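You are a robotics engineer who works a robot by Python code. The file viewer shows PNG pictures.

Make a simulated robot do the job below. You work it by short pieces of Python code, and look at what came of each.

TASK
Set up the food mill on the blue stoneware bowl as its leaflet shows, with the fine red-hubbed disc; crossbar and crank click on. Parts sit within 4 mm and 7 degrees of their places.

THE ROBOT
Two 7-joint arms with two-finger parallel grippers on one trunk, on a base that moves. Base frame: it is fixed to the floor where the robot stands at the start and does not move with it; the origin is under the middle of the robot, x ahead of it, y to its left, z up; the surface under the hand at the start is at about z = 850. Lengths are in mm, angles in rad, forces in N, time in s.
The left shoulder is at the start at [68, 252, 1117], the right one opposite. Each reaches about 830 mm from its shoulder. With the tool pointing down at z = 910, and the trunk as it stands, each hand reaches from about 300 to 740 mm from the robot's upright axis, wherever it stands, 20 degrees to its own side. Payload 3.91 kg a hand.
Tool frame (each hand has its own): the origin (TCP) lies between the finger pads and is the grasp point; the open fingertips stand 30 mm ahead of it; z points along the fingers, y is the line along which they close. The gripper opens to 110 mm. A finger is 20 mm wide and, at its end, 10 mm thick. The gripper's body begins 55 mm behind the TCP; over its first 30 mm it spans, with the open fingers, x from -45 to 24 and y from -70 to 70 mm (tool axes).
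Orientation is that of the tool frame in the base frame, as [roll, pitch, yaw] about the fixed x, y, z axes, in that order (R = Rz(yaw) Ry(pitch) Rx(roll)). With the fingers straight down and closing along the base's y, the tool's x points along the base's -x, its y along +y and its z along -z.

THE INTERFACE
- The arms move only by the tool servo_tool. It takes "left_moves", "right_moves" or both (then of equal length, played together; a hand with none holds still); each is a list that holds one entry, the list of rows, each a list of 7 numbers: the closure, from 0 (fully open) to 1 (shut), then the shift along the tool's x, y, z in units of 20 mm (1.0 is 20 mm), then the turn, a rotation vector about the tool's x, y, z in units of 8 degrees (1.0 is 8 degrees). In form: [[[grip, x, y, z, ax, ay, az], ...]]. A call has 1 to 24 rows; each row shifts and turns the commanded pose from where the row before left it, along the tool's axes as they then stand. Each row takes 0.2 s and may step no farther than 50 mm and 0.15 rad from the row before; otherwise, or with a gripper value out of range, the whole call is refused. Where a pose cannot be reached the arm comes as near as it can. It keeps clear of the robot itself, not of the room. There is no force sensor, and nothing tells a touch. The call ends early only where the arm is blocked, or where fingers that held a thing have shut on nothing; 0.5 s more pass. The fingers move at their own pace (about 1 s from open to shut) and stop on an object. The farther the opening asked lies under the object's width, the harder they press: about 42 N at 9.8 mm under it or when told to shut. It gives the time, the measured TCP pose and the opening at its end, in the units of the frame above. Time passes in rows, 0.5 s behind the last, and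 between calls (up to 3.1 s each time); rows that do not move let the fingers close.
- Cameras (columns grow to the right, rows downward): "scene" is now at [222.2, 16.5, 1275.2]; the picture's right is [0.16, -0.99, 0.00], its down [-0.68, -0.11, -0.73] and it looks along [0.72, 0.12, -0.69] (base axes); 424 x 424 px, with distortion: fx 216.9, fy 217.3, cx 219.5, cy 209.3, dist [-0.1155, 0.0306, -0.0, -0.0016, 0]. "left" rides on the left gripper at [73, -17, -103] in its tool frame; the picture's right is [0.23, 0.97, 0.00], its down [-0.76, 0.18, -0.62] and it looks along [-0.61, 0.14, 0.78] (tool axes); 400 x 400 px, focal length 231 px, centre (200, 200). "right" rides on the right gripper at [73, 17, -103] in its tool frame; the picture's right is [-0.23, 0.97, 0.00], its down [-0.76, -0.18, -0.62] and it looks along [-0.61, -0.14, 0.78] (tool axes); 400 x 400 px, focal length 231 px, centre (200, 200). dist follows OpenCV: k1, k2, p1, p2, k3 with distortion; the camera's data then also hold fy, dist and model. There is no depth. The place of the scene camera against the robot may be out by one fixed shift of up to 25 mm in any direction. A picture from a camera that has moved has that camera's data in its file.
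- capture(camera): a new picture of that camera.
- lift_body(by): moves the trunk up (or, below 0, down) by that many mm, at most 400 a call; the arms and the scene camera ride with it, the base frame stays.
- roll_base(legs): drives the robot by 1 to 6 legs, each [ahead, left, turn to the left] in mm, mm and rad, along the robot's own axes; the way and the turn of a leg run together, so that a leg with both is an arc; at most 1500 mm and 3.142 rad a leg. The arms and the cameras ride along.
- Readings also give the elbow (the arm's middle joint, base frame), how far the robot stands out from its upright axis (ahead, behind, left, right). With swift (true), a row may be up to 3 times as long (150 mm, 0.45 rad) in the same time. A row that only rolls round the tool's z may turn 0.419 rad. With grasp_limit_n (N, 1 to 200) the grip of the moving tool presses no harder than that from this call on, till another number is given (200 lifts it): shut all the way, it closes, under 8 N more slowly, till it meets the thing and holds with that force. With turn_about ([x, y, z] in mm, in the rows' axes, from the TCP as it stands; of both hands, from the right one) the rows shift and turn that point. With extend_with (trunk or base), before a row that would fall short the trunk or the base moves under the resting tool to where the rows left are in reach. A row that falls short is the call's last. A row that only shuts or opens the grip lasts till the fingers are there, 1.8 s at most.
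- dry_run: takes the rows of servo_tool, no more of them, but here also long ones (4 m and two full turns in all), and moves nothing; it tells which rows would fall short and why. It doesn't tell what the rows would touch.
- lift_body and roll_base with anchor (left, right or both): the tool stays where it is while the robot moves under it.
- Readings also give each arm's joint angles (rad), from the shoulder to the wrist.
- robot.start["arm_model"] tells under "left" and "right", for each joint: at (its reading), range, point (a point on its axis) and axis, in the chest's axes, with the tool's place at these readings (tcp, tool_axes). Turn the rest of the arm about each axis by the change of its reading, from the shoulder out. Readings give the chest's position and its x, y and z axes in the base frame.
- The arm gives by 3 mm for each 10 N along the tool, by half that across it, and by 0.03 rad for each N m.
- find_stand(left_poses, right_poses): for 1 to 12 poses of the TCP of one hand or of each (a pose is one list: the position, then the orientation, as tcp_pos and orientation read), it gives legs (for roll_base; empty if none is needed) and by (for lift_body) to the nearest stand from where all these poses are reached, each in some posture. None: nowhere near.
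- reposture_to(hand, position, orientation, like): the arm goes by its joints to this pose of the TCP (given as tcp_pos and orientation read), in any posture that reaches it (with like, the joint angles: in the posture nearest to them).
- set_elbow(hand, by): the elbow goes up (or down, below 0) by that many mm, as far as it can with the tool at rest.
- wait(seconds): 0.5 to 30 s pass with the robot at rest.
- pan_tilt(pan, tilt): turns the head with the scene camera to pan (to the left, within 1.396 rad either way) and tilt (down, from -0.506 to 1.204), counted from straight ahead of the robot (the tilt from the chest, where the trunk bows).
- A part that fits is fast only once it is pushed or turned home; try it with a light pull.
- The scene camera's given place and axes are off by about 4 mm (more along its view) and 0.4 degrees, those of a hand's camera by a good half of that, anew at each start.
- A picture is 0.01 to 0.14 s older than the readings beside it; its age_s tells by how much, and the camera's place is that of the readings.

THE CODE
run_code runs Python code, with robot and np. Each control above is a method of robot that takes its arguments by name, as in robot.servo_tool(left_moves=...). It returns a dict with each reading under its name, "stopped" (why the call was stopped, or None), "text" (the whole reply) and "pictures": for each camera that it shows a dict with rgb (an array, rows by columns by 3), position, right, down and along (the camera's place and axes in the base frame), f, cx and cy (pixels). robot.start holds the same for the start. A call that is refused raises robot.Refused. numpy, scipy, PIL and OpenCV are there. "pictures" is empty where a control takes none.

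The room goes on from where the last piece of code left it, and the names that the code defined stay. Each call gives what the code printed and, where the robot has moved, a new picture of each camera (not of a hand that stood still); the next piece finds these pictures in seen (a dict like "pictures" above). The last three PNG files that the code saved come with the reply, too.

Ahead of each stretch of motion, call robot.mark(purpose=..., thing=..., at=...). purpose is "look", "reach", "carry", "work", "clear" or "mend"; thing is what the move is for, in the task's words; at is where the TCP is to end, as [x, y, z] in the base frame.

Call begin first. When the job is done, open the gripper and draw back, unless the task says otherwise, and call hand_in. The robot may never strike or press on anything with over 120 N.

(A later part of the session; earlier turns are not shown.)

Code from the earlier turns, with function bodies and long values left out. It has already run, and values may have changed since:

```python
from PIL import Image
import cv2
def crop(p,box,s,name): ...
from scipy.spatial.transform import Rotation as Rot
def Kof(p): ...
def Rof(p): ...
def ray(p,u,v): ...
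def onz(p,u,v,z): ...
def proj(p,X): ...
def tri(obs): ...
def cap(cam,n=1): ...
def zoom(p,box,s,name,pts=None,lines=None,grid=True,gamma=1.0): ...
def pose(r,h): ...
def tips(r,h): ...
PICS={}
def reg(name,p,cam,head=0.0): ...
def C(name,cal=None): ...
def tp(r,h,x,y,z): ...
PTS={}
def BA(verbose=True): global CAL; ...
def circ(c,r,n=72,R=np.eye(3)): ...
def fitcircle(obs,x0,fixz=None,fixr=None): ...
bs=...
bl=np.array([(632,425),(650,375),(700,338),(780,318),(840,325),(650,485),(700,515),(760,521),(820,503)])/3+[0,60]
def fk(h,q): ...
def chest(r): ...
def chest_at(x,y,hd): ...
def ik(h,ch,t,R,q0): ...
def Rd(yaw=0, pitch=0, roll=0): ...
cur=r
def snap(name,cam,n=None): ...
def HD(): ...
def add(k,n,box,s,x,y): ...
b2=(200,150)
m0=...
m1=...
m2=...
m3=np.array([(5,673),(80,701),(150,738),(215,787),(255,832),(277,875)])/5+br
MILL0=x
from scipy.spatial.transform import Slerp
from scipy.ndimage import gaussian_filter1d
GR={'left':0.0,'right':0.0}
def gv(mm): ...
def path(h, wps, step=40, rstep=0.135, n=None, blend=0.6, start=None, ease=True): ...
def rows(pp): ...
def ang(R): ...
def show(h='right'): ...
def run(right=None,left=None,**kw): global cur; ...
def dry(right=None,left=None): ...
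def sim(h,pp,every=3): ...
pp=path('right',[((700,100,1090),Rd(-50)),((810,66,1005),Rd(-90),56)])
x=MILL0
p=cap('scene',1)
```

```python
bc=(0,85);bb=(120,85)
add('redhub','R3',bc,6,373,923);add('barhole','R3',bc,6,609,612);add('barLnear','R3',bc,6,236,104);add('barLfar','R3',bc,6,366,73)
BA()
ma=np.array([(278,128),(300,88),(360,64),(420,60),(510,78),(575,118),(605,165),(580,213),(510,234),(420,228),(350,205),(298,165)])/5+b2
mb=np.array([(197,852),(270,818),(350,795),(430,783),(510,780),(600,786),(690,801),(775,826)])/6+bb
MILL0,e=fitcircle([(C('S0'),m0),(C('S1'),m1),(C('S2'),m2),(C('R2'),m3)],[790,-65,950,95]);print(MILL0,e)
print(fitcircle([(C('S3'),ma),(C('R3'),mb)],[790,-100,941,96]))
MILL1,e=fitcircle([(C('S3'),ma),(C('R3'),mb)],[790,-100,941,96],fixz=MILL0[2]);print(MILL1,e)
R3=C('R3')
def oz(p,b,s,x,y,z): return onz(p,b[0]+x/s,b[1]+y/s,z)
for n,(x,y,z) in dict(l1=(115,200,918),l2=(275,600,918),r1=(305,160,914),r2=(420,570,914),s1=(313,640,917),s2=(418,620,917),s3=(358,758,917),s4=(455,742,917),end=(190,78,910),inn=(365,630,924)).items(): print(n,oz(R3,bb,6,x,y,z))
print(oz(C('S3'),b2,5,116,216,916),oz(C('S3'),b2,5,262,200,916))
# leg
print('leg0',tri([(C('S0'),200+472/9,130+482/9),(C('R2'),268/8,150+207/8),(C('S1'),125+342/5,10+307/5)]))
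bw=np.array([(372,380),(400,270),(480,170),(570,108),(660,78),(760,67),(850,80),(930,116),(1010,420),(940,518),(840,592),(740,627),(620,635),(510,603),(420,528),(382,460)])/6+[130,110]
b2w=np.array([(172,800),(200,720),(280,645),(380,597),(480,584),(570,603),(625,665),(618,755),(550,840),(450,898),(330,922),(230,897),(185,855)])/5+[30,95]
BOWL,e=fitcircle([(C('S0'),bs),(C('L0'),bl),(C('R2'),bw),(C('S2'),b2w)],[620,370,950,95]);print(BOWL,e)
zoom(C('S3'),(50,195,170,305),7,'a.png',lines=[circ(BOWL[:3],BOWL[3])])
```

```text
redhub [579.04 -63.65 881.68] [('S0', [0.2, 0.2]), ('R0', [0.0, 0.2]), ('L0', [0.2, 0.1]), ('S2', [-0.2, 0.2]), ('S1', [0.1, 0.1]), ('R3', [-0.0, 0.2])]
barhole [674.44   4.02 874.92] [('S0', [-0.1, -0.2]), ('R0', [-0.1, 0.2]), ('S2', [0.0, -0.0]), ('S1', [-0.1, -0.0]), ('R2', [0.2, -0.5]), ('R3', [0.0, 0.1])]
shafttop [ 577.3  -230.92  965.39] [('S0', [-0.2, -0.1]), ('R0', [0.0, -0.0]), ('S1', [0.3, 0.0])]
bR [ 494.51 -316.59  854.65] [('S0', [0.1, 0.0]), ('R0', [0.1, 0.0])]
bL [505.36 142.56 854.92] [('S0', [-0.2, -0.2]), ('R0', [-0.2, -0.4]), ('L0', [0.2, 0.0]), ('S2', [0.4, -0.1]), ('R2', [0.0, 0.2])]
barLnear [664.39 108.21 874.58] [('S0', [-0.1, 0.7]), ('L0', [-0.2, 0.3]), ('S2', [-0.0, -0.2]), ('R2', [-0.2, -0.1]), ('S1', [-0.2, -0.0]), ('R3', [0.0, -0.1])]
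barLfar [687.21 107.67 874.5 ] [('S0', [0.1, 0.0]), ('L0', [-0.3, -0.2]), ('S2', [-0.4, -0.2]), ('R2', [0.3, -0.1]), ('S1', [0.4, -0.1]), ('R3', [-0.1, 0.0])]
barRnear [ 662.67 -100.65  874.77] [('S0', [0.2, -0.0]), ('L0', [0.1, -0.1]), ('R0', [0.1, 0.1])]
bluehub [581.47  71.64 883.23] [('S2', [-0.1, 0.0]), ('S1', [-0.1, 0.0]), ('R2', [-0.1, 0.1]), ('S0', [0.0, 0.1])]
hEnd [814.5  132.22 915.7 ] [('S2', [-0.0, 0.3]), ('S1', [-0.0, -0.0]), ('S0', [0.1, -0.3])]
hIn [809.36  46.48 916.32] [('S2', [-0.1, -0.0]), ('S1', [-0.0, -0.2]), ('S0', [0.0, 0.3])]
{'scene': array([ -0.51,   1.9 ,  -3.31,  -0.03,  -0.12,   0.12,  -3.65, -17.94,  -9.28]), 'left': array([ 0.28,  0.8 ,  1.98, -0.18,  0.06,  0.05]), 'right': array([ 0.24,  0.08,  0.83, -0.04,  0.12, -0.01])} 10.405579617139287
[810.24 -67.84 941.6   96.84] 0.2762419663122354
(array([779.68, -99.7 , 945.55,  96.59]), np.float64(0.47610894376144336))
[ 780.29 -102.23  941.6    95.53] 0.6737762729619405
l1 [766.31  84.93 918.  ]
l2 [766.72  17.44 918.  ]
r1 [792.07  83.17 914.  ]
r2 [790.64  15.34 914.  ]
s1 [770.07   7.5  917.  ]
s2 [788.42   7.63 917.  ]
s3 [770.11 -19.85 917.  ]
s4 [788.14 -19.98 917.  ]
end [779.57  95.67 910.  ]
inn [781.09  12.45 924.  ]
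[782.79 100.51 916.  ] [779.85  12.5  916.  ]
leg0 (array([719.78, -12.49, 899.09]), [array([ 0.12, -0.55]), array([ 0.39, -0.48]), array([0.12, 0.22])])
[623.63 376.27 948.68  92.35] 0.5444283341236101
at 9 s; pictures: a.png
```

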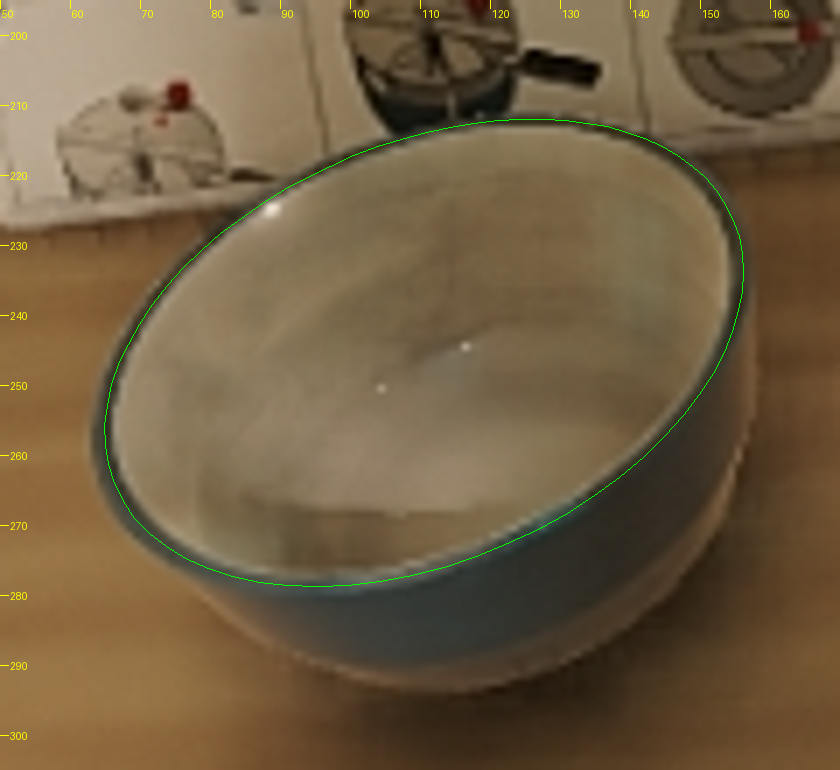

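```python
robot.mark(purpose='reach',thing='food mill body',at=[779.2,25,921])
pp=path('right',[((779.2,25,975),Rd(-90)),((779.2,25,921),Rd(-90))],step=25)
run(pp)
snap('R4','right');snap('S4','scene')
hl=[np.array([[779.2+d,11,916],[779.2+d,97,916]]) for d in(-12.5,12.5)]
zoom(C('R4'),(0,0,400,280),2.6,'a.png',lines=[circ([779.5,-101,943.5],96.6),circ([779.5,-101,856],64)]+hl)
zoom(C('S4'),(200,130,400,280),5,'b.png',gamma=0.8,lines=[circ([779.5,-101,943.5],96.6)])
```

```text
right [779.4  25.3 920.5] ypr [-90.05  -0.11   0.03] gap 56.1 q [2.203, 0.981, -1.805, 1.302, -1.464, 1.473, -0.866] elb [527.3, -148.9, 1135.2] chest [119.7, 234.0, 1126.2] stopped None
   err [ 0.2  0.3 -0.5] [ 0.11 -0.03 -0.05] rows 6
at 11 s; pictures: scene, right, a.png, b.png
```

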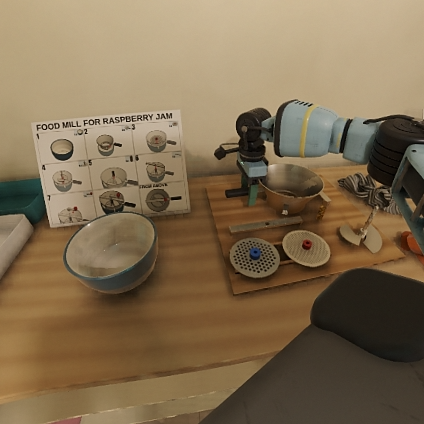

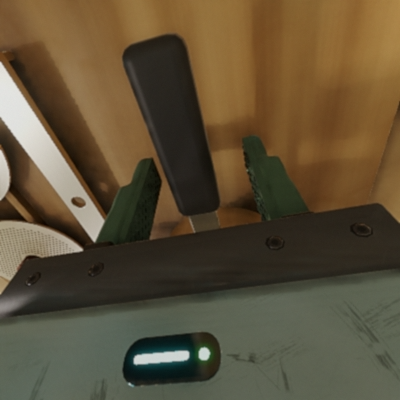

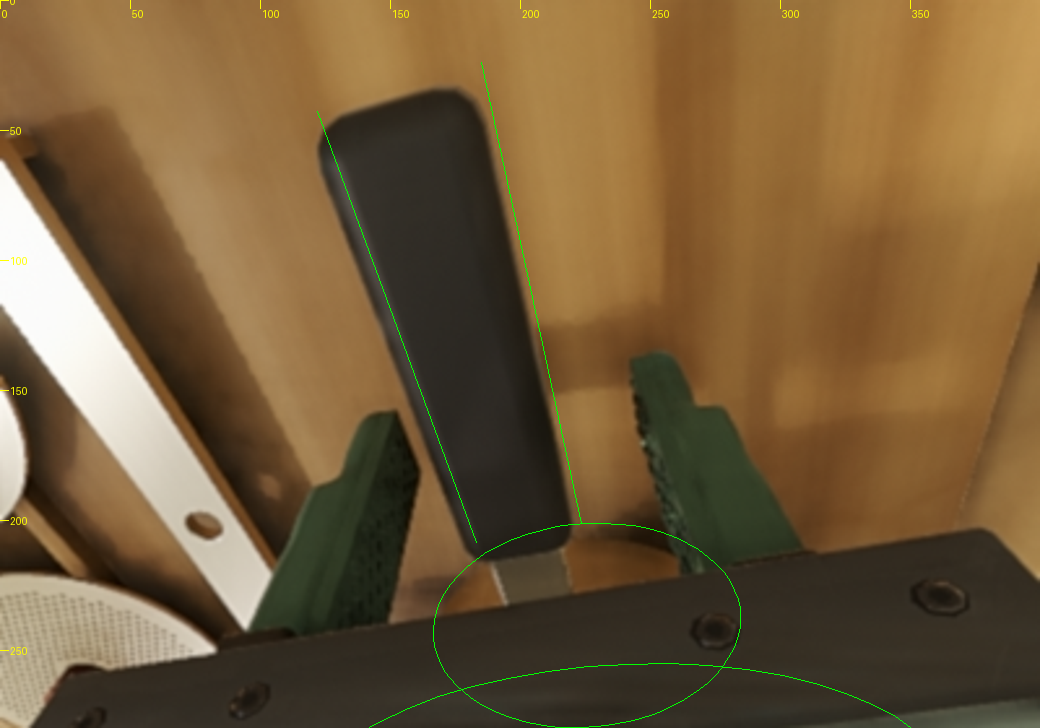

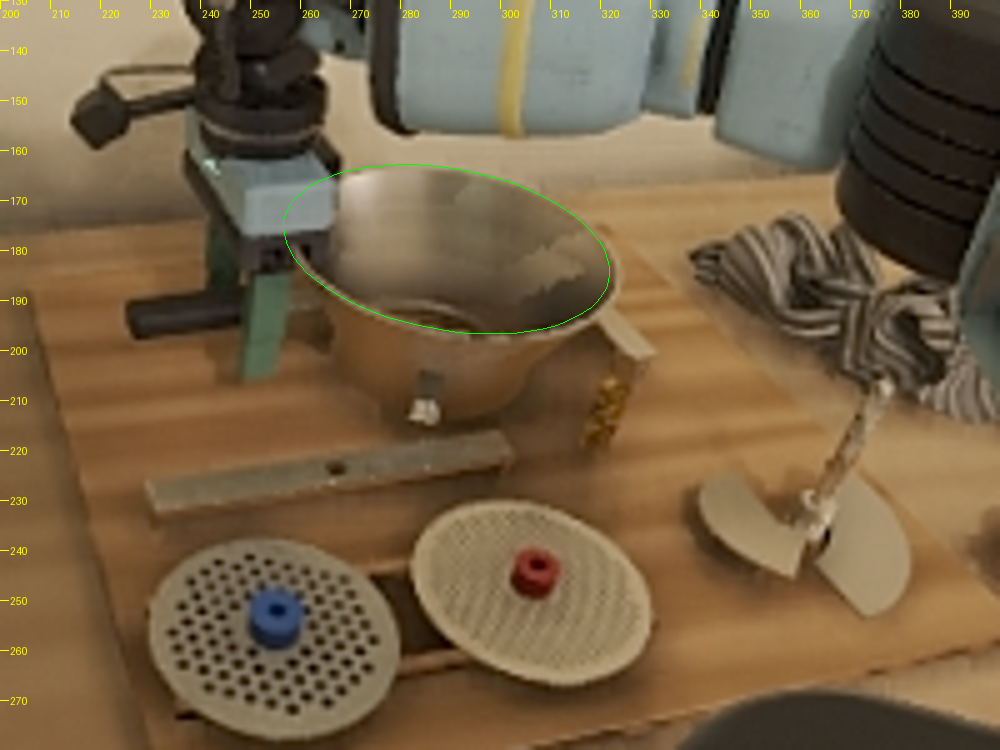

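```python
R4=C('R4')
for n,(x,y,z) in dict(l1=(335,205,912),l2=(455,520,912),r1=(492,160,920),r2=(568,500,920),s1=(492,563,917),s2=(565,550,917),end=(385,100,908),inn=(520,557,922)).items(): print(n,oz(R4,(0,0),2.6,x,y,z))
snap('R4b','right');snap('S4b','scene')
print(np.abs(PICS['S4b']['rgb'].astype(float)-PICS['S4']['rgb'])[150:230,210:340].max())
zoom(C('S4b'),(215,150,345,225),8,'b.png',gamma=0.8,lines=[circ([777,-108,942],96.8)])
zoom(C('R4b'),(140,150,290,250),7,'a.png',gamma=0.7,lines=[circ([777,-108,856],64)])
```

```text
l1 [762.77  84.33 912.  ]
l2 [762.62  15.72 912.  ]
r1 [790.38  85.59 920.  ]
r2 [790.13  21.35 920.  ]
s1 [768.94   4.87 917.  ]
s2 [786.63   4.94 917.  ]
end [775.31  95.87 908.  ]
inn [776.88   9.59 922.  ]
4.0
at 11 s; pictures: b.png, a.png
```

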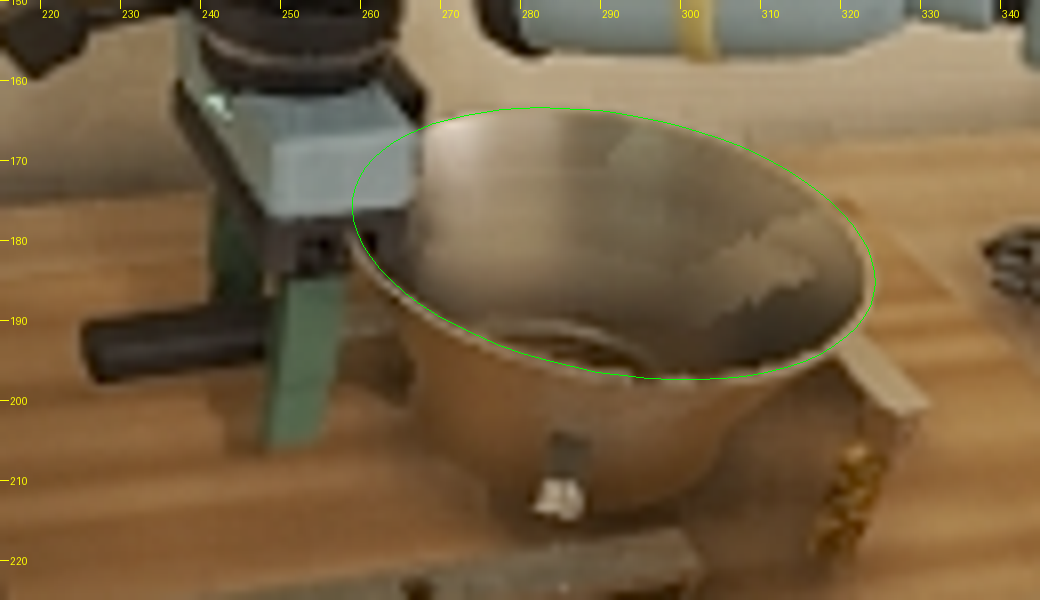

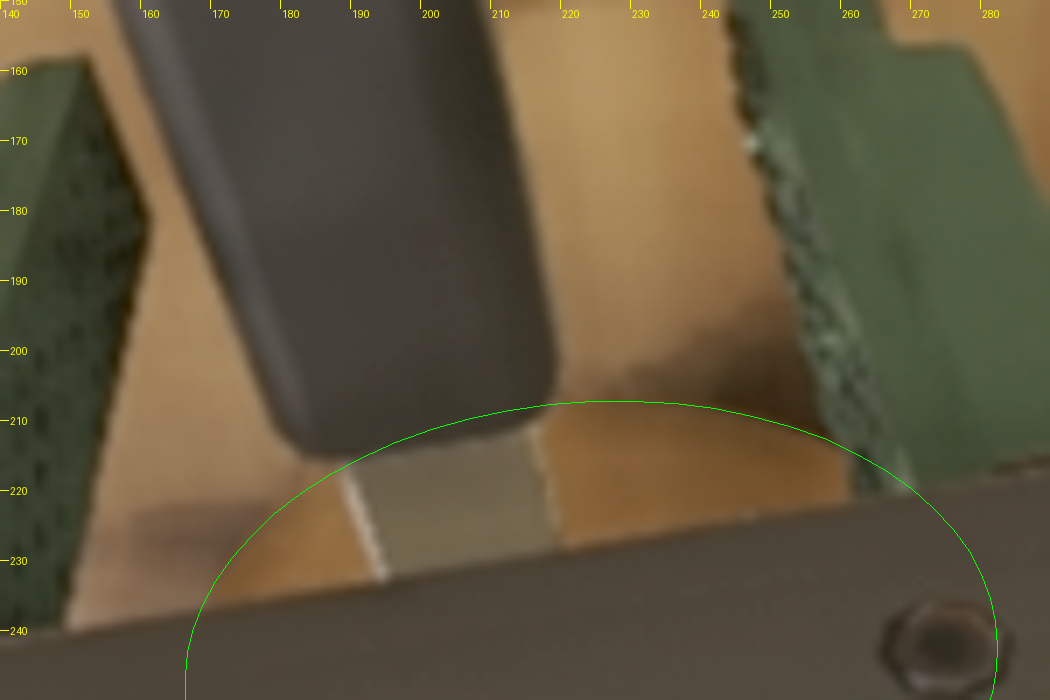

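```python
def grip(pp,mm,k=1): return pp+[(pp[-1][0],pp[-1][1],gv(mm))]*k
robot.mark(purpose='reach',thing='food mill body',at=[777,19.5,921])
pp=grip(path('right',[((777,19.5,921),Rd(-90),36)],n=2),0)
run(pp)
snap('R5','right');snap('S5','scene'); g5=cur
if cur['right_finger_gap']>15:
    robot.mark(purpose='carry',thing='food mill body',at=[623.6,250,975])
    run(path('right',[((777,23,975),Rd(-90)),((768,40,1020),Rd(-100))],step=30))
    snap('R6','right');snap('S6','scene')
    t5,R5=pose(g5,'right');t6,R6=pose(cur,'right')
    def mv(X): return (np.array(X)-t5)@R5@R6.T+t6
    zoom(C('S5'),(215,150,345,225),8,'a.png',gamma=0.8,lines=[circ([777,-108,942],96.8)])
    zoom(C('S6'),(200,110,350,210),7,'b.png',gamma=0.8,lines=[mv(circ([777,-108,942],96.8))])
    Image.fromarray(np.hstack([PICS['R5']['rgb'][:260,80:320],PICS['R6']['rgb'][:260,80:320]])).resize((960,520)).save('c.png')
```

```text
right [776.   19.  922.2] ypr [-90.1   -0.11   0.15] gap 25.7 q [2.206, 1.0, -1.803, 1.321, -1.47, 1.475, -0.864] elb [523.0, -154.4, 1137.0] chest [119.6, 233.9, 1126.2] stopped None
   err [-1.  -0.5  1.2] [ 0.11 -0.15 -0.1 ] rows 3
right [ 770.4   40.1 1019.7] ypr [-100.13   -0.11   -0.03] gap 25.7 q [2.374, 0.951, -1.77, 1.312, -1.412, 1.665, -0.648] elb [526.5, -142.6, 1176.4] chest [119.9, 233.7, 1126.3] stopped None
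   err [ 2.4  0.1 -0.3] [ 0.12  0.01 -0.13] rows 5
at 13 s; pictures: scene, right, a.png, b.png, c.png
```

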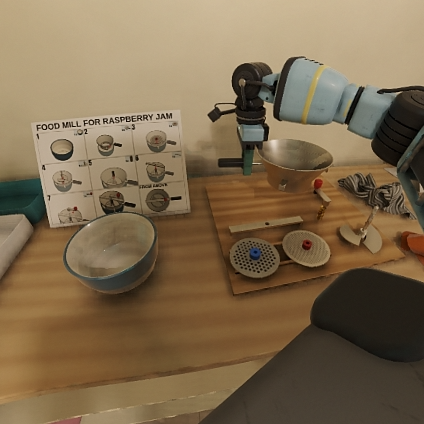

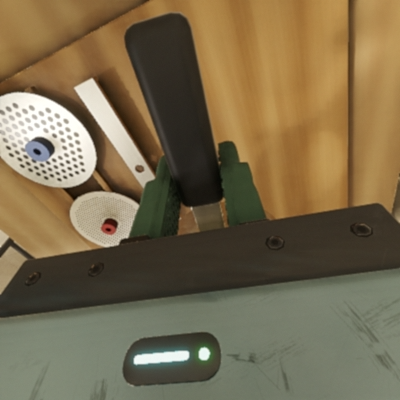

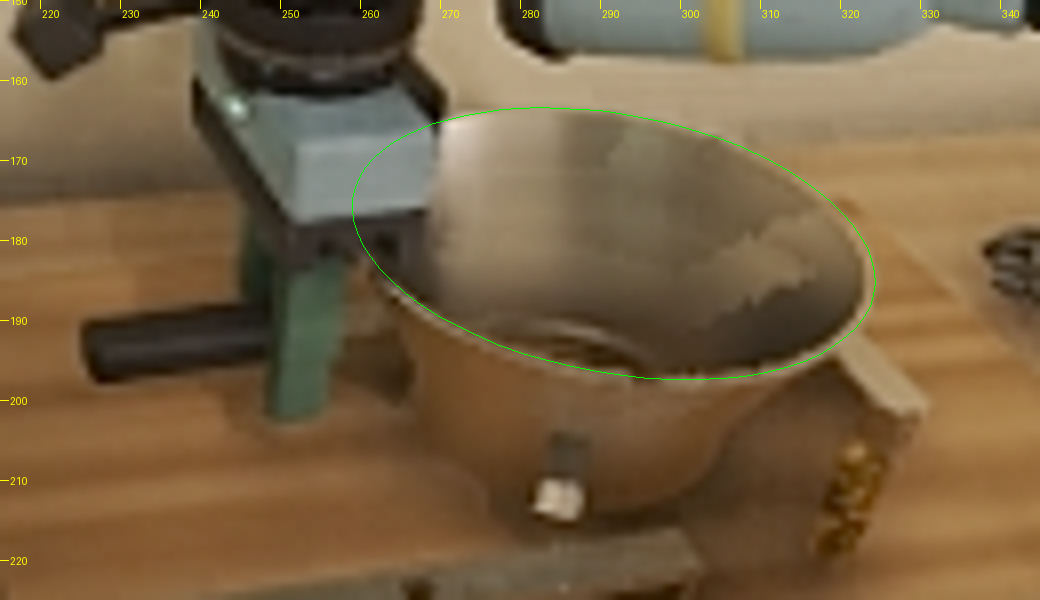

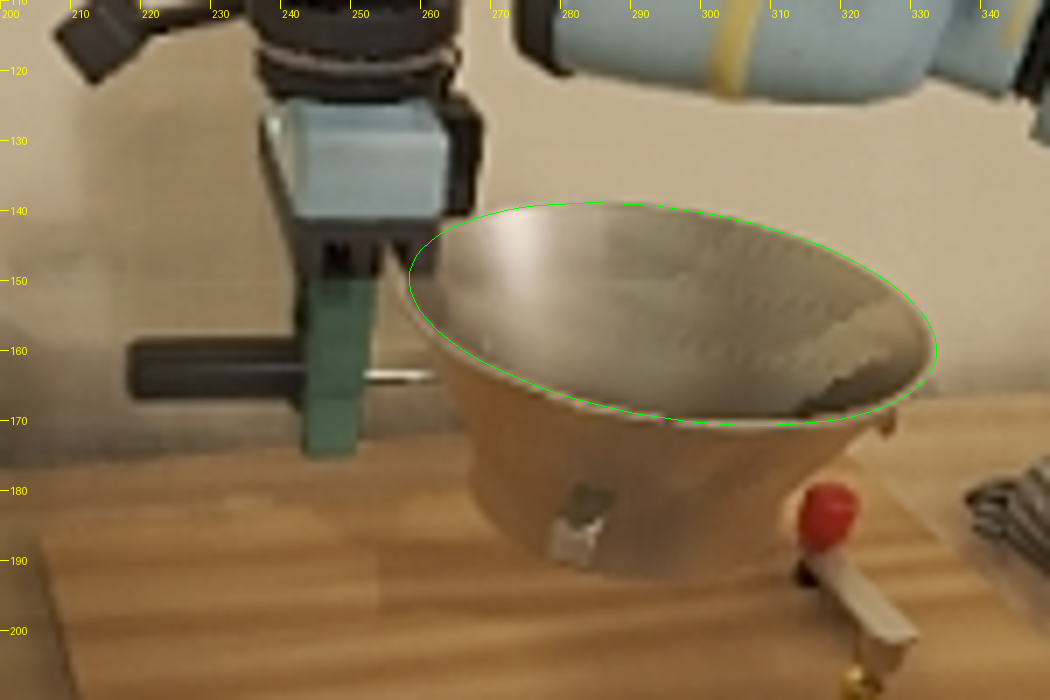

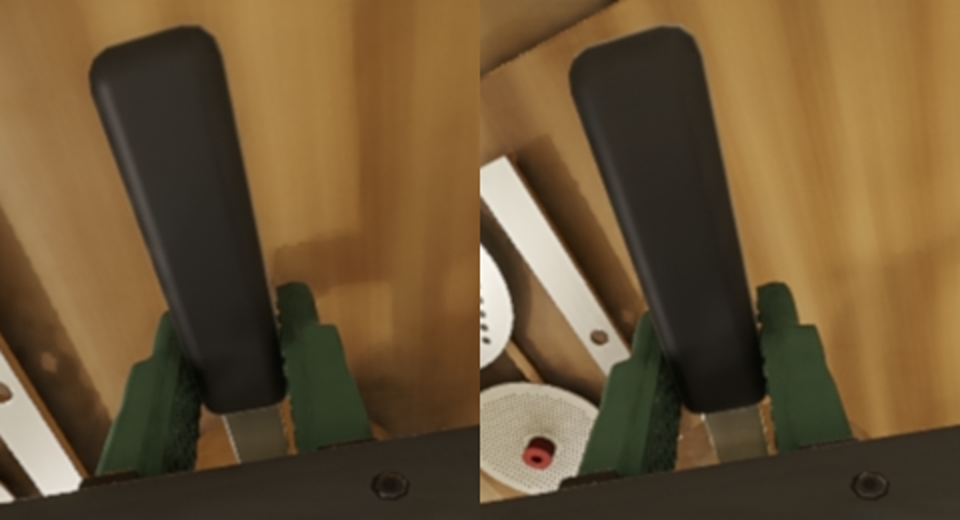

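```python
pp=path('right',[((720,105,1045),Rd(-160)),((668,180,1045),Rd(-220)),((623.6,249.8,1035),Rd(-270))],rstep=0.14,blend=1.5)
print(len(pp)-1);sim('right',pp);dry(pp)
```

```text
23
0 [ 770.4   40.1 1019.7] [-100.13   -0.11   -0.03] [ 2.37  0.95 -1.77  1.3  -1.41  1.66 -0.65] 0.0 [ 524.89 -144.23 1176.16]
3 [ 756.23   58.35 1026.81] [-116.96   -0.08   -0.04] [ 2.39  0.94 -1.77  1.37 -1.4   1.67 -0.29] 0.0 [ 524.58 -142.74 1181.25]
6 [ 736.04   84.39 1036.82] [-140.94   -0.03   -0.02] [ 2.43  0.92 -1.78  1.45 -1.37  1.67  0.23] 0.0 [ 525.12 -137.89 1189.44]
9 [ 715.53  111.8  1043.87] [-165.09   -0.     -0.  ] [ 2.46  0.89 -1.8   1.51 -1.34  1.66  0.74] 0.0 [ 526.82 -129.71 1198.04]
12 [ 694.81  141.33 1044.98] [170.94  -0.    -0.  ] [ 2.48  0.85 -1.81  1.57 -1.3   1.64  1.26] 0.0 [ 529.82 -117.79 1206.1 ]
15 [ 673.99  171.6  1044.58] [146.96  -0.     0.  ] [ 2.5   0.8  -1.84  1.62 -1.27  1.6   1.77] 0.0 [ 533.11 -102.23 1215.23]
18 [ 652.73  204.05 1041.48] [122.82  -0.     0.  ] [ 2.52  0.73 -1.86  1.66 -1.24  1.56  2.27] 0.0 [ 536.51  -81.74 1225.16]
21 [ 631.45  237.46 1036.77] [98.83 -0.    0.  ] [ 2.54  0.65 -1.89  1.68 -1.21  1.51  2.77] 0.0 [ 538.87  -56.8  1235.81]
23 [ 623.6  249.8 1035. ] [90. -0.  0.] [ 2.54  0.61 -1.91  1.68 -1.19  1.49  2.95] 0.0 [ 539.2   -46.68 1239.96]
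every row is in reach
at 13 s; pictures: scene
```

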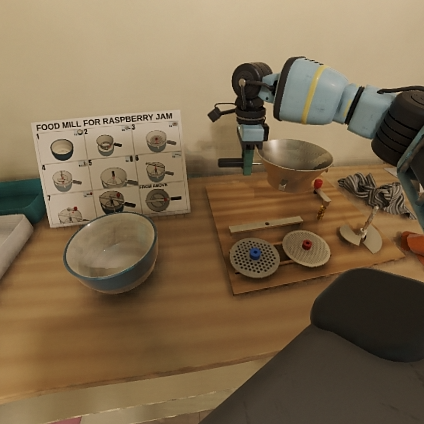

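```python
robot.mark(purpose='carry',thing='food mill body',at=[623.6,250,975])
run(pp)
snap('R7','right');snap('S7','scene');snap('L7','left')
t6,R6=pose(cur,'right')
L=[mv(circ([776.5,-107.3,942],96.8)),mv(circ([776.5,-107.3,856],64)),circ(BOWL[:3],BOWL[3])]
print(mv([776.5,-107.3,942]))
zoom(C('S7'),(30,140,200,305),6,'a.png',gamma=0.8,lines=L)
zoom(C('R7'),(0,0,400,280),2.6,'b.png',lines=L)
zoom(C('L7'),(0,50,130,220),6,'c.png',lines=L)
```

```text
right [ 622.   250.7 1034.3] ypr [90.27 -0.11  0.26] gap 25.7 q [2.566, 0.609, -1.932, 1.691, -1.175, 1.471, 2.95] elb [536.8, -45.6, 1243.3] chest [120.0, 234.1, 1125.9] stopped None
   err [-1.6  0.9 -0.7] [-0.12  0.26  0.27] rows 23
[ 620.71  376.99 1054.1 ]
at 18 s; pictures: scene, right, a.png, b.png, c.png
```

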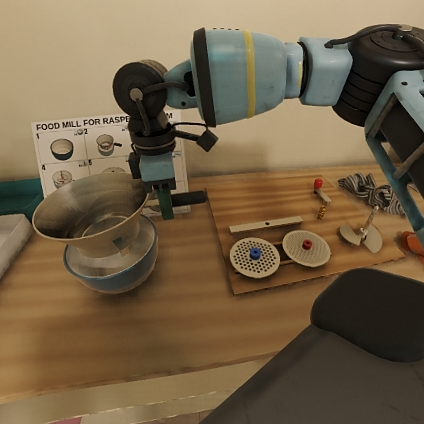

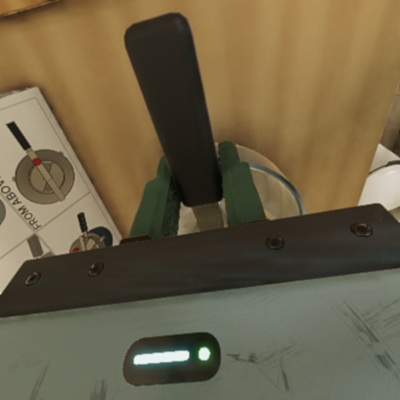

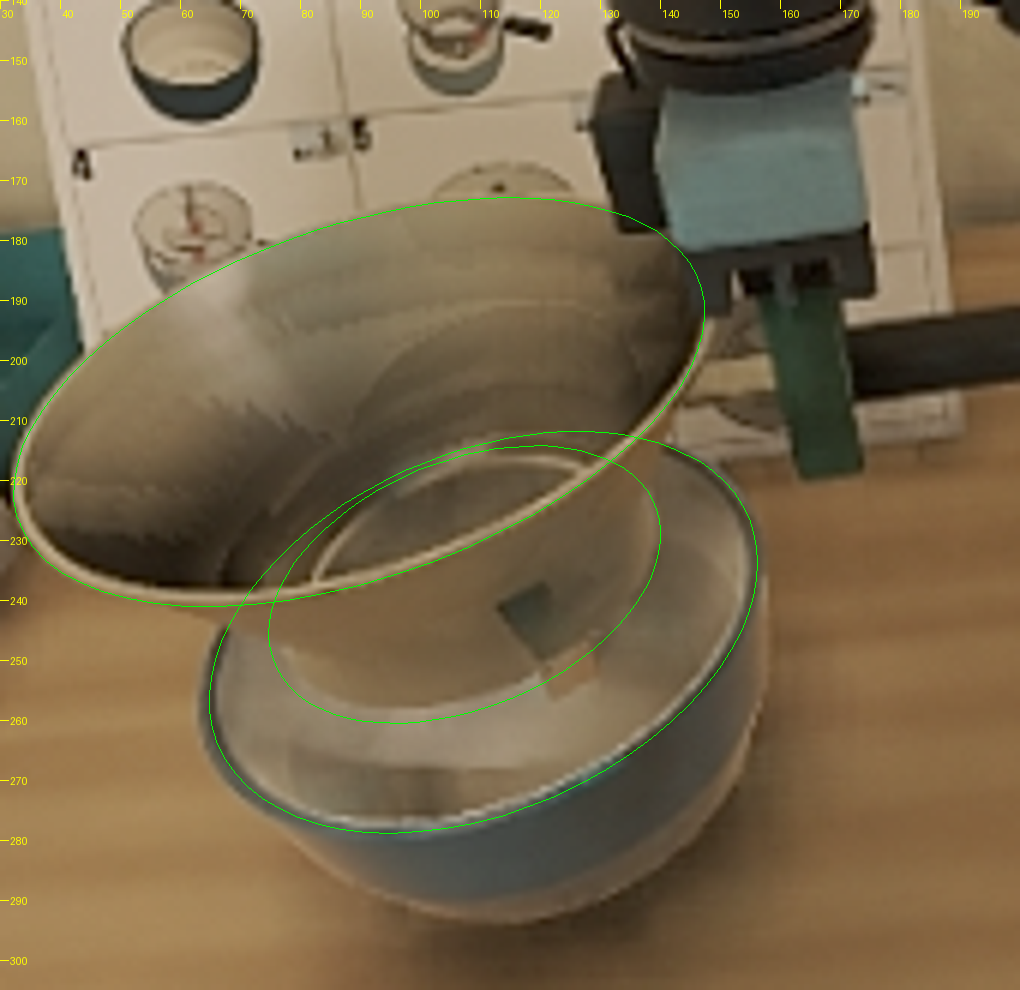

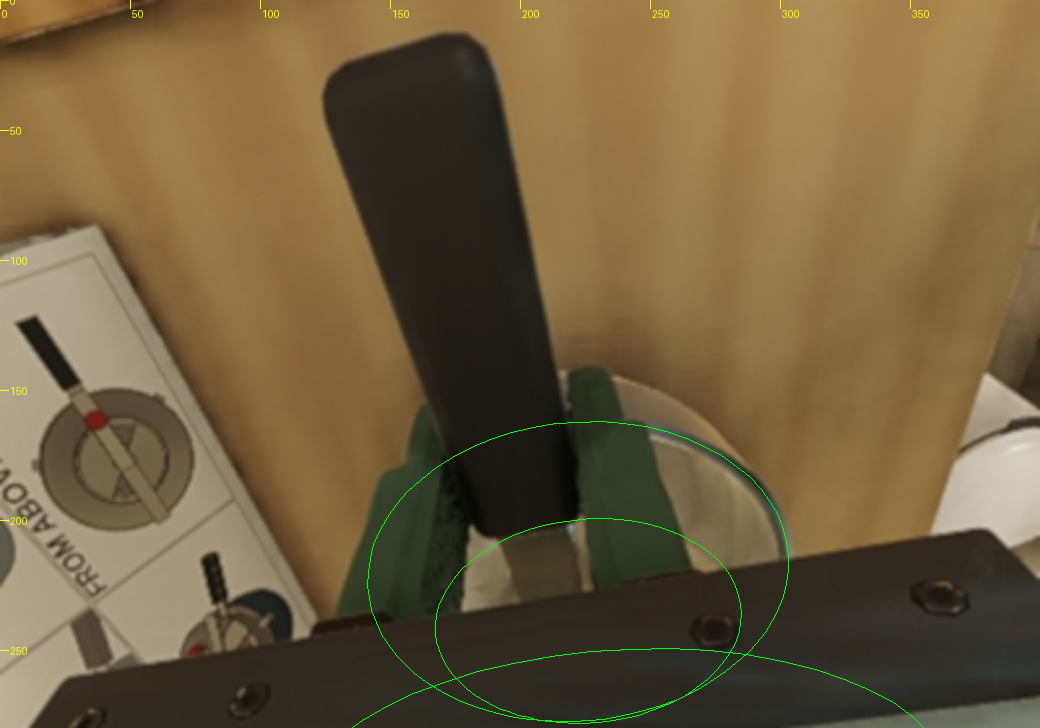

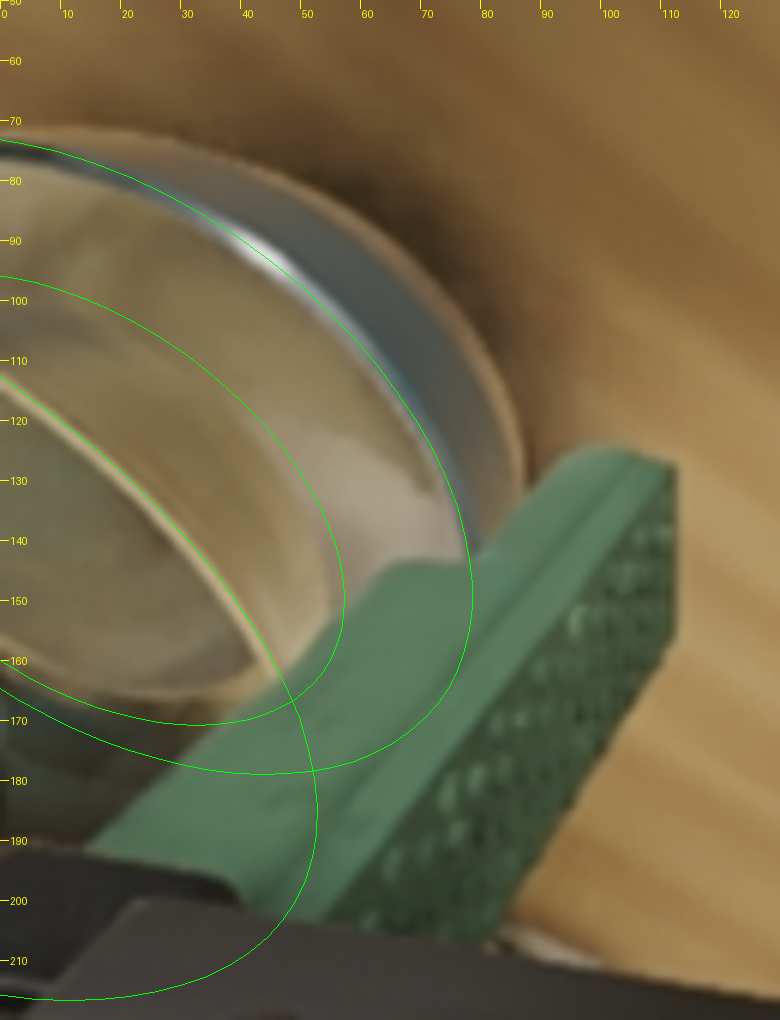

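```python
from scipy.ndimage import map_coordinates
def edgepts(p,curve,mode='edge',hw=3,img=None,sign=0,minval=4,mask=None):
    # sub-pixel edge or ridge points near a projected curve; sign>0: brighter outward (edge) / bright ridge
    I=p['rgb'].astype(float).mean(2) if img is None else img
    q=proj(p,curve);c=q.mean(0);t=np.gradient(q,axis=0);t/=np.linalg.norm(t,axis=1)[:,None];n=np.c_[t[:,1],-t[:,0]]
    if np.mean(np.sum(n*(q-c),1))<0:n=-n
    d=np.arange(-hw-3,hw+3.01,0.1);out=[]
    for qi,ni in zip(q,n):
        if not(2<qi[0]<I.shape[1]-2 and 2<qi[1]<I.shape[0]-2):continue
        if mask is not None and not mask(*qi):continue
        s=qi+d[:,None]*ni-0.5;v=map_coordinates(I,[s[:,1],s[:,0]],order=1,mode='nearest')
        g=gaussian_filter1d(v,6,order=1,mode='nearest')*10 if mode=='edge' else gaussian_filter1d(v,6,mode='nearest')-gaussian_filter1d(v,18,mode='nearest')
        g=np.abs(g) if sign==0 else g*sign
        g2=g[30:-30];i=np.argmax(g2)
        if g2[i]>minval and 0<i<len(g2)-1: out.append(qi+d[i+30]*ni)
    return np.array(out).reshape(-1,2)
ob=[]
for n,mk in [('S0',None),('S2',None),('S3',None),('R2',lambda u,v:u<283 or v>185),('L2',lambda u,v:v<138),('L0',lambda u,v:u<270),('R7',lambda u,v:u>255 and v<210)]:
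    p=C(n);e=edgepts(p,circ(BOWL[:3],89.5,90),hw=2.5,sign=-1,img=p['rgb'][...,0].astype(float),mask=mk);ob.append((p,e))
    print(n,len(e),fitcircle([(p,e)],[623,376,948,89.5],fixz=948,fixr=89.2))
print(fitcircle(ob,[623,376,948,89.5]),fitcircle(ob[3:],[623,376,948,89.5]))
ob=[]
for n,mk in [('S7',lambda u,v:v>200),('L7',lambda u,v:v<160)]:
    p=C(n);e=edgepts(p,circ([621,377,1055],96.3,120),'ridge',hw=2.5,sign=1,mask=mk);ob.append((p,e));print(len(e))
print(fitcircle(ob,[621,377,1055,96]))
def rectify(p,o,ex,ey,W,H,s,name=None):
    X,Y=np.meshgrid((np.arange(int(W*s))+.5)/s-W/2,(np.arange(int(H*s))+.5)/s-H/2)
    P=np.array(o)+X.reshape(-1,1)*ex+Y.reshape(-1,1)*ey
    c=(P-p['position'])@Rof(p);x=c[:,0]/c[:,2];y=c[:,1]/c[:,2];K,d=Kof(p);r2=x*x+y*y;k=1+d[0]*r2+d[1]*r2*r2
    u=(x*k+2*d[2]*x*y+d[3]*(r2+2*x*x))*K[0,0]+K[0,2]-.5;v=(y*k+d[2]*(r2+2*y*y)+2*d[3]*x*y)*K[1,1]+K[1,2]-.5
    im=Image.fromarray(cv2.remap(p['rgb'],u.reshape(X.shape).astype('f'),v.reshape(X.shape).astype('f'),cv2.INTER_CUBIC))
    if name: im.save(name)
    return im
TR=tri([(C('S0'),75+975/8,70+78/8),(C('S3'),20+960/6,95+87/6)])[0];BR=tri([(C('S3'),20+1025/6,95+710/6),(C('R2'),130+103/6,110+567/6),(C('R7'),97/2.6,226/2.6)])[0];BL=tri([(C('S0'),75+82/8,70+752/8),(C('S3'),20+182/6,95+797/6)])[0]
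print(TR,BR,BL)
ex=np.array([-0.05,-1,0]);ex/=np.linalg.norm(ex);ey=BR-TR;ey-=ex*(ey@ex);ey/=np.linalg.norm(ey)
rectify(C('R7'),BR-ex*85-ey*55,ex,ey,170,110,6,'a.png')
```

```text
S0 91 (array([623.3, 376.7, 948. ,  89.2]), np.float64(0.2601828206798553))
S2 91 (array([623.36, 377.11, 948.  ,  89.2 ]), np.float64(0.31783902586720364))
S3 91 (array([623.42, 377.11, 948.  ,  89.2 ]), np.float64(0.34093147409736435))
R2 69 (array([624.74, 375.89, 948.  ,  89.2 ]), np.float64(0.2584858479406247))
L2 13 (array([623.85, 379.58, 948.  ,  89.2 ]), np.float64(0.15681293776448924))
L0 50 (array([623.54, 376.01, 948.  ,  89.2 ]), np.float64(0.5367621795857574))
R7 13 (array([624.45, 375.15, 948.  ,  89.2 ]), np.float64(0.0869649113641444))
(array([624.44, 377.21, 947.25,  89.95]), np.float64(0.41540372917880447)) (array([625.08, 376.96, 946.34,  90.13]), np.float64(0.48313544765524563))
60
13
(array([ 624.86,  377.57, 1052.99,   97.28]), np.float64(0.26376188450419097))
[ 946.39  190.91 1113.25] [803.53 197.94 843.56] [822.25 623.82 846.3 ]
at 18 s; pictures: a.png
```

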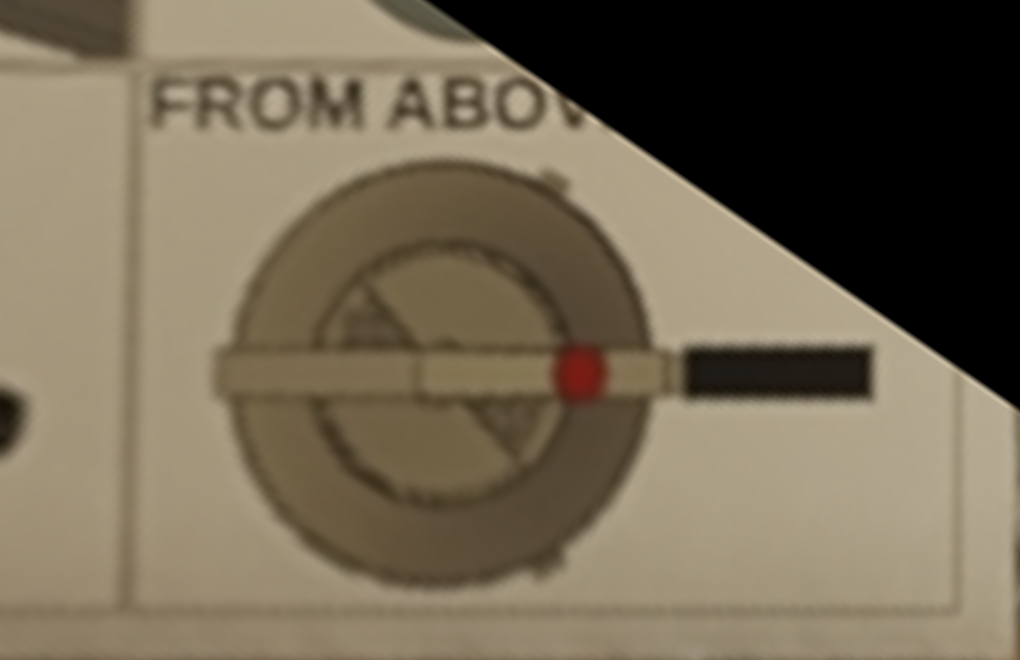

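```python
BOWL=np.array([624.3,376.6,948,92.5])
run(path('right',[((623.2,250.0,983),Rd(90.2))],step=20))
snap('R8','right');snap('S8','scene');snap('L8','left')
t6,R6=pose(cur,'right');m=mv([776.5,-107.3,942]);print(m)
ob=[]
for n,mk in [('S8',lambda u,v:v>215),('L8',lambda u,v:v<150)]:
    p=C(n);e=edgepts(p,circ(m+[1,0,0],96.6,120),'ridge',hw=2.5,sign=1,mask=mk);ob.append((p,e));print(len(e))
print(fitcircle(ob,list(m)+[96]),fitcircle(ob,list(m)+[96],fixr=96.7))
L=[circ(BOWL[:3],BOWL[3])]
zoom(C('S8'),(40,180,180,305),7,'a.png',gamma=0.8)
zoom(C('R8'),(100,100,380,260),3.6,'b.png',gamma=0.7,lines=L)
zoom(C('L8'),(0,50,130,220),6,'c.png')
```

```text
right [623.3 249.5 982.8] ypr [90.33 -0.17 -0.03] gap 25.7 q [2.487, 0.62, -1.969, 1.733, -1.257, 1.386, 2.978] elb [546.0, -46.3, 1220.6] chest [120.0, 234.0, 1125.9] stopped None
   err [ 0.1 -0.5 -0.2] [-0.17 -0.03  0.13] rows 4
[ 621.78  375.81 1002.47]
64
20
(array([ 623.59,  375.07, 1003.21,   97.17]), np.float64(0.270154976290715)) (array([ 622.67,  374.93, 1003.62,   96.7 ]), np.float64(0.28503297480952333))
at 19 s; pictures: scene, right, a.png, b.png, c.png
```

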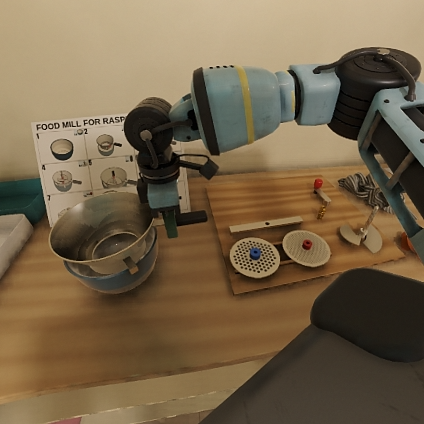

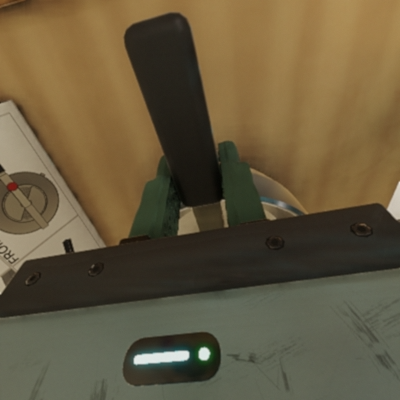

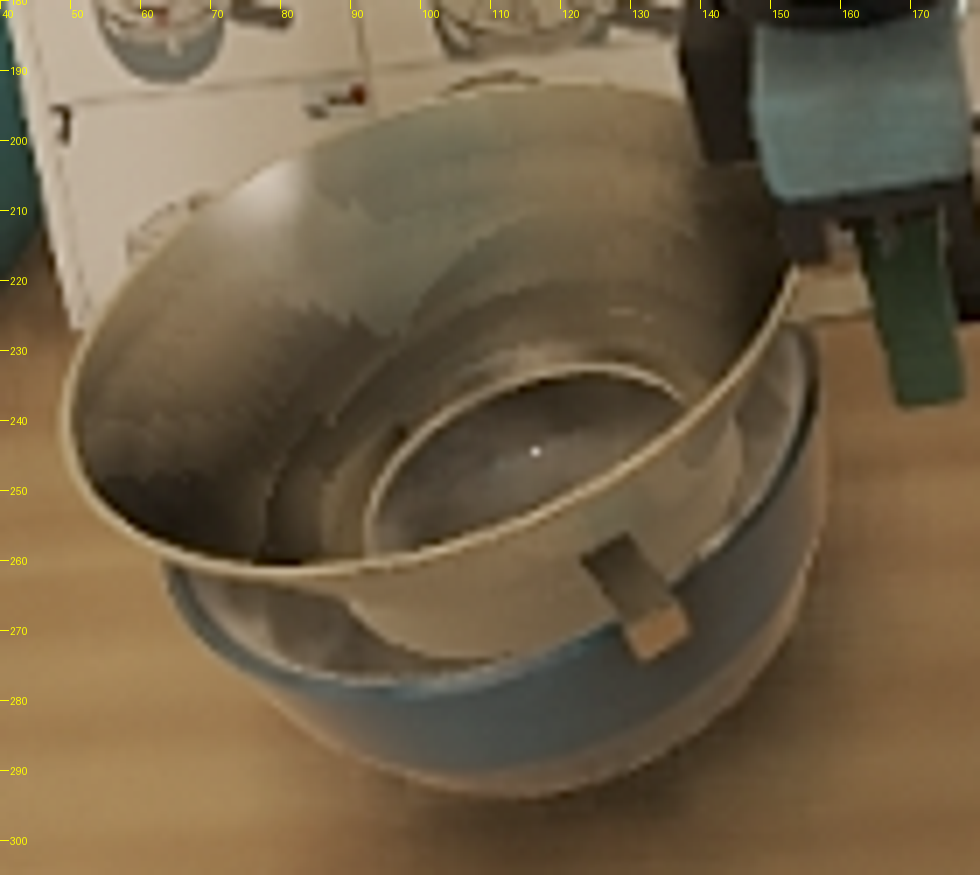

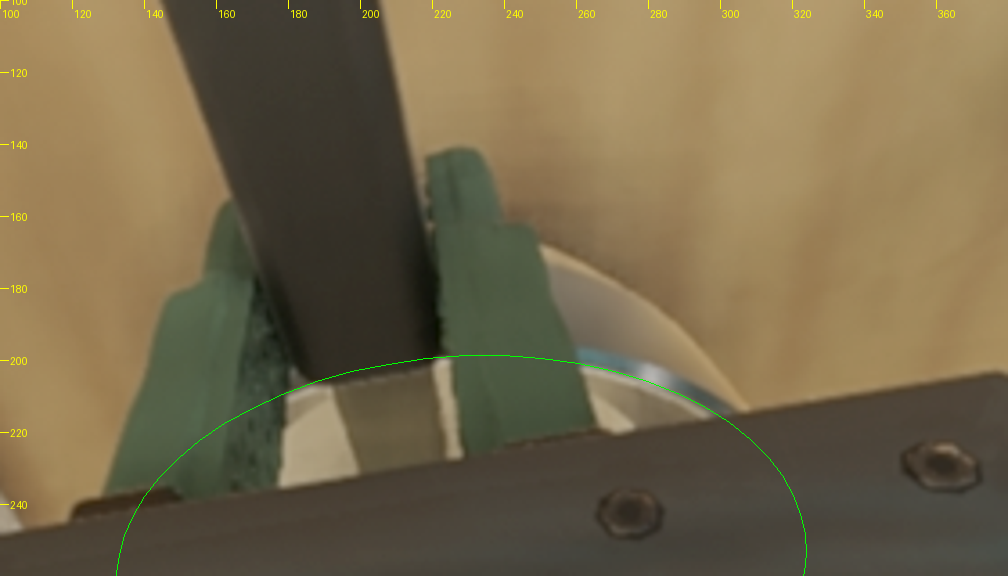

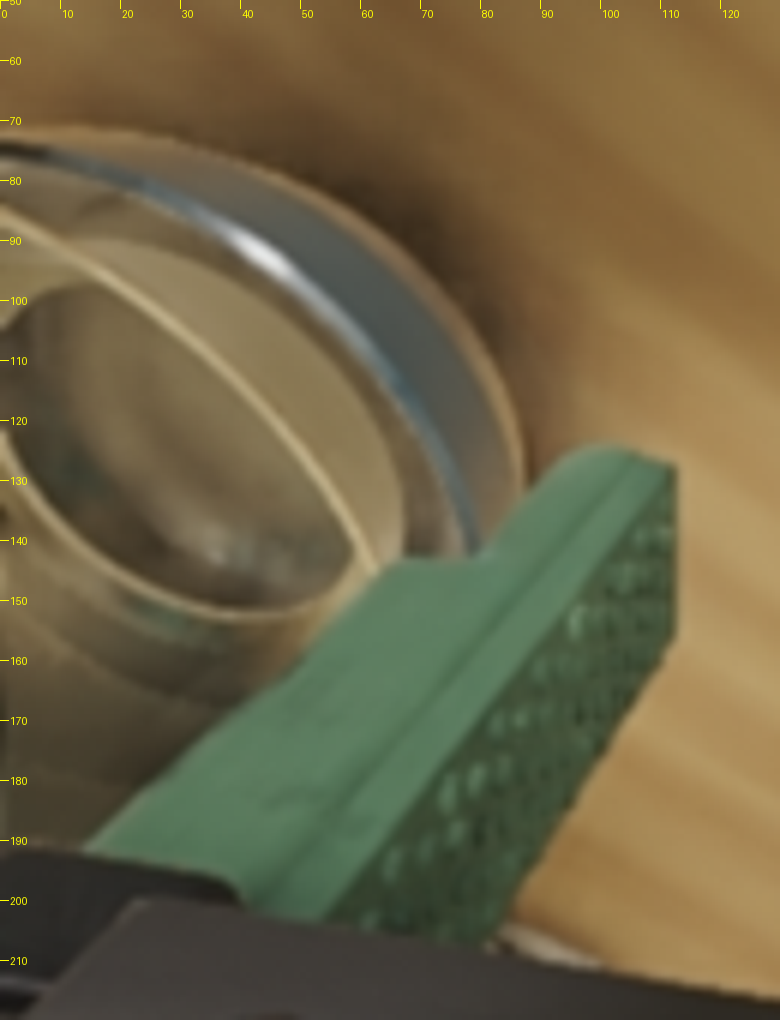

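```python
run(path('right',[((624.5,251.0,980),Rd(90.2)),((624.5,251.0,973),Rd(90.2))],step=5))
snap('R9','right');snap('S9','scene');snap('L9','left')
def millfit(names,m,fixr=96.8):
    ob=[]
    for n,mk in names:
        p=C(n);e=edgepts(p,circ(m,96.8,120),'ridge',hw=2.5,sign=1,mask=mk);ob.append((p,e))
    print([len(o[1]) for o in ob],fitcircle(ob,list(m)+[96]),fitcircle(ob,list(m)+[96],fixr=fixr))
t6,R6=pose(cur,'right');m=mv([776.5,-107.3,942]);print(m)
millfit([('S9',lambda u,v:v>218),('L9',lambda u,v:v<140)],m+[1,0,0])
zoom(C('S9'),(40,180,180,305),7,'a.png',gamma=0.8)
def side(names,box,s,name,gamma=1):
    ims=[np.array(zoom(C(n),box,s,'t.jpg',gamma=gamma)) for n in names]; Image.fromarray(np.hstack(ims)).save(name)
side(['R8','R9'],(110,0,280,240),3,'b.png')
side(['L8','L9'],(0,60,100,180),5,'c.png')
```

```text
right [624.2 251.9 974.6] ypr [89.93 -0.06 -0.15] gap 25.7 q [2.471, 0.616, -1.976, 1.733, -1.274, 1.365, 2.99] elb [548.1, -43.9, 1215.6] chest [119.9, 234.1, 1125.9] stopped None
   err [-0.3  0.9  1.6] [-0.06 -0.15 -0.27] rows 4
[623.52 378.18 994.52]
[64, 19] (array([625.16, 376.87, 994.57,  97.51]), np.float64(0.3891982152424209)) (array([623.66, 376.56, 995.36,  96.8 ]), np.float64(0.4120363458279666))
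at 21 s; pictures: scene, right, a.png, b.png, c.png
```

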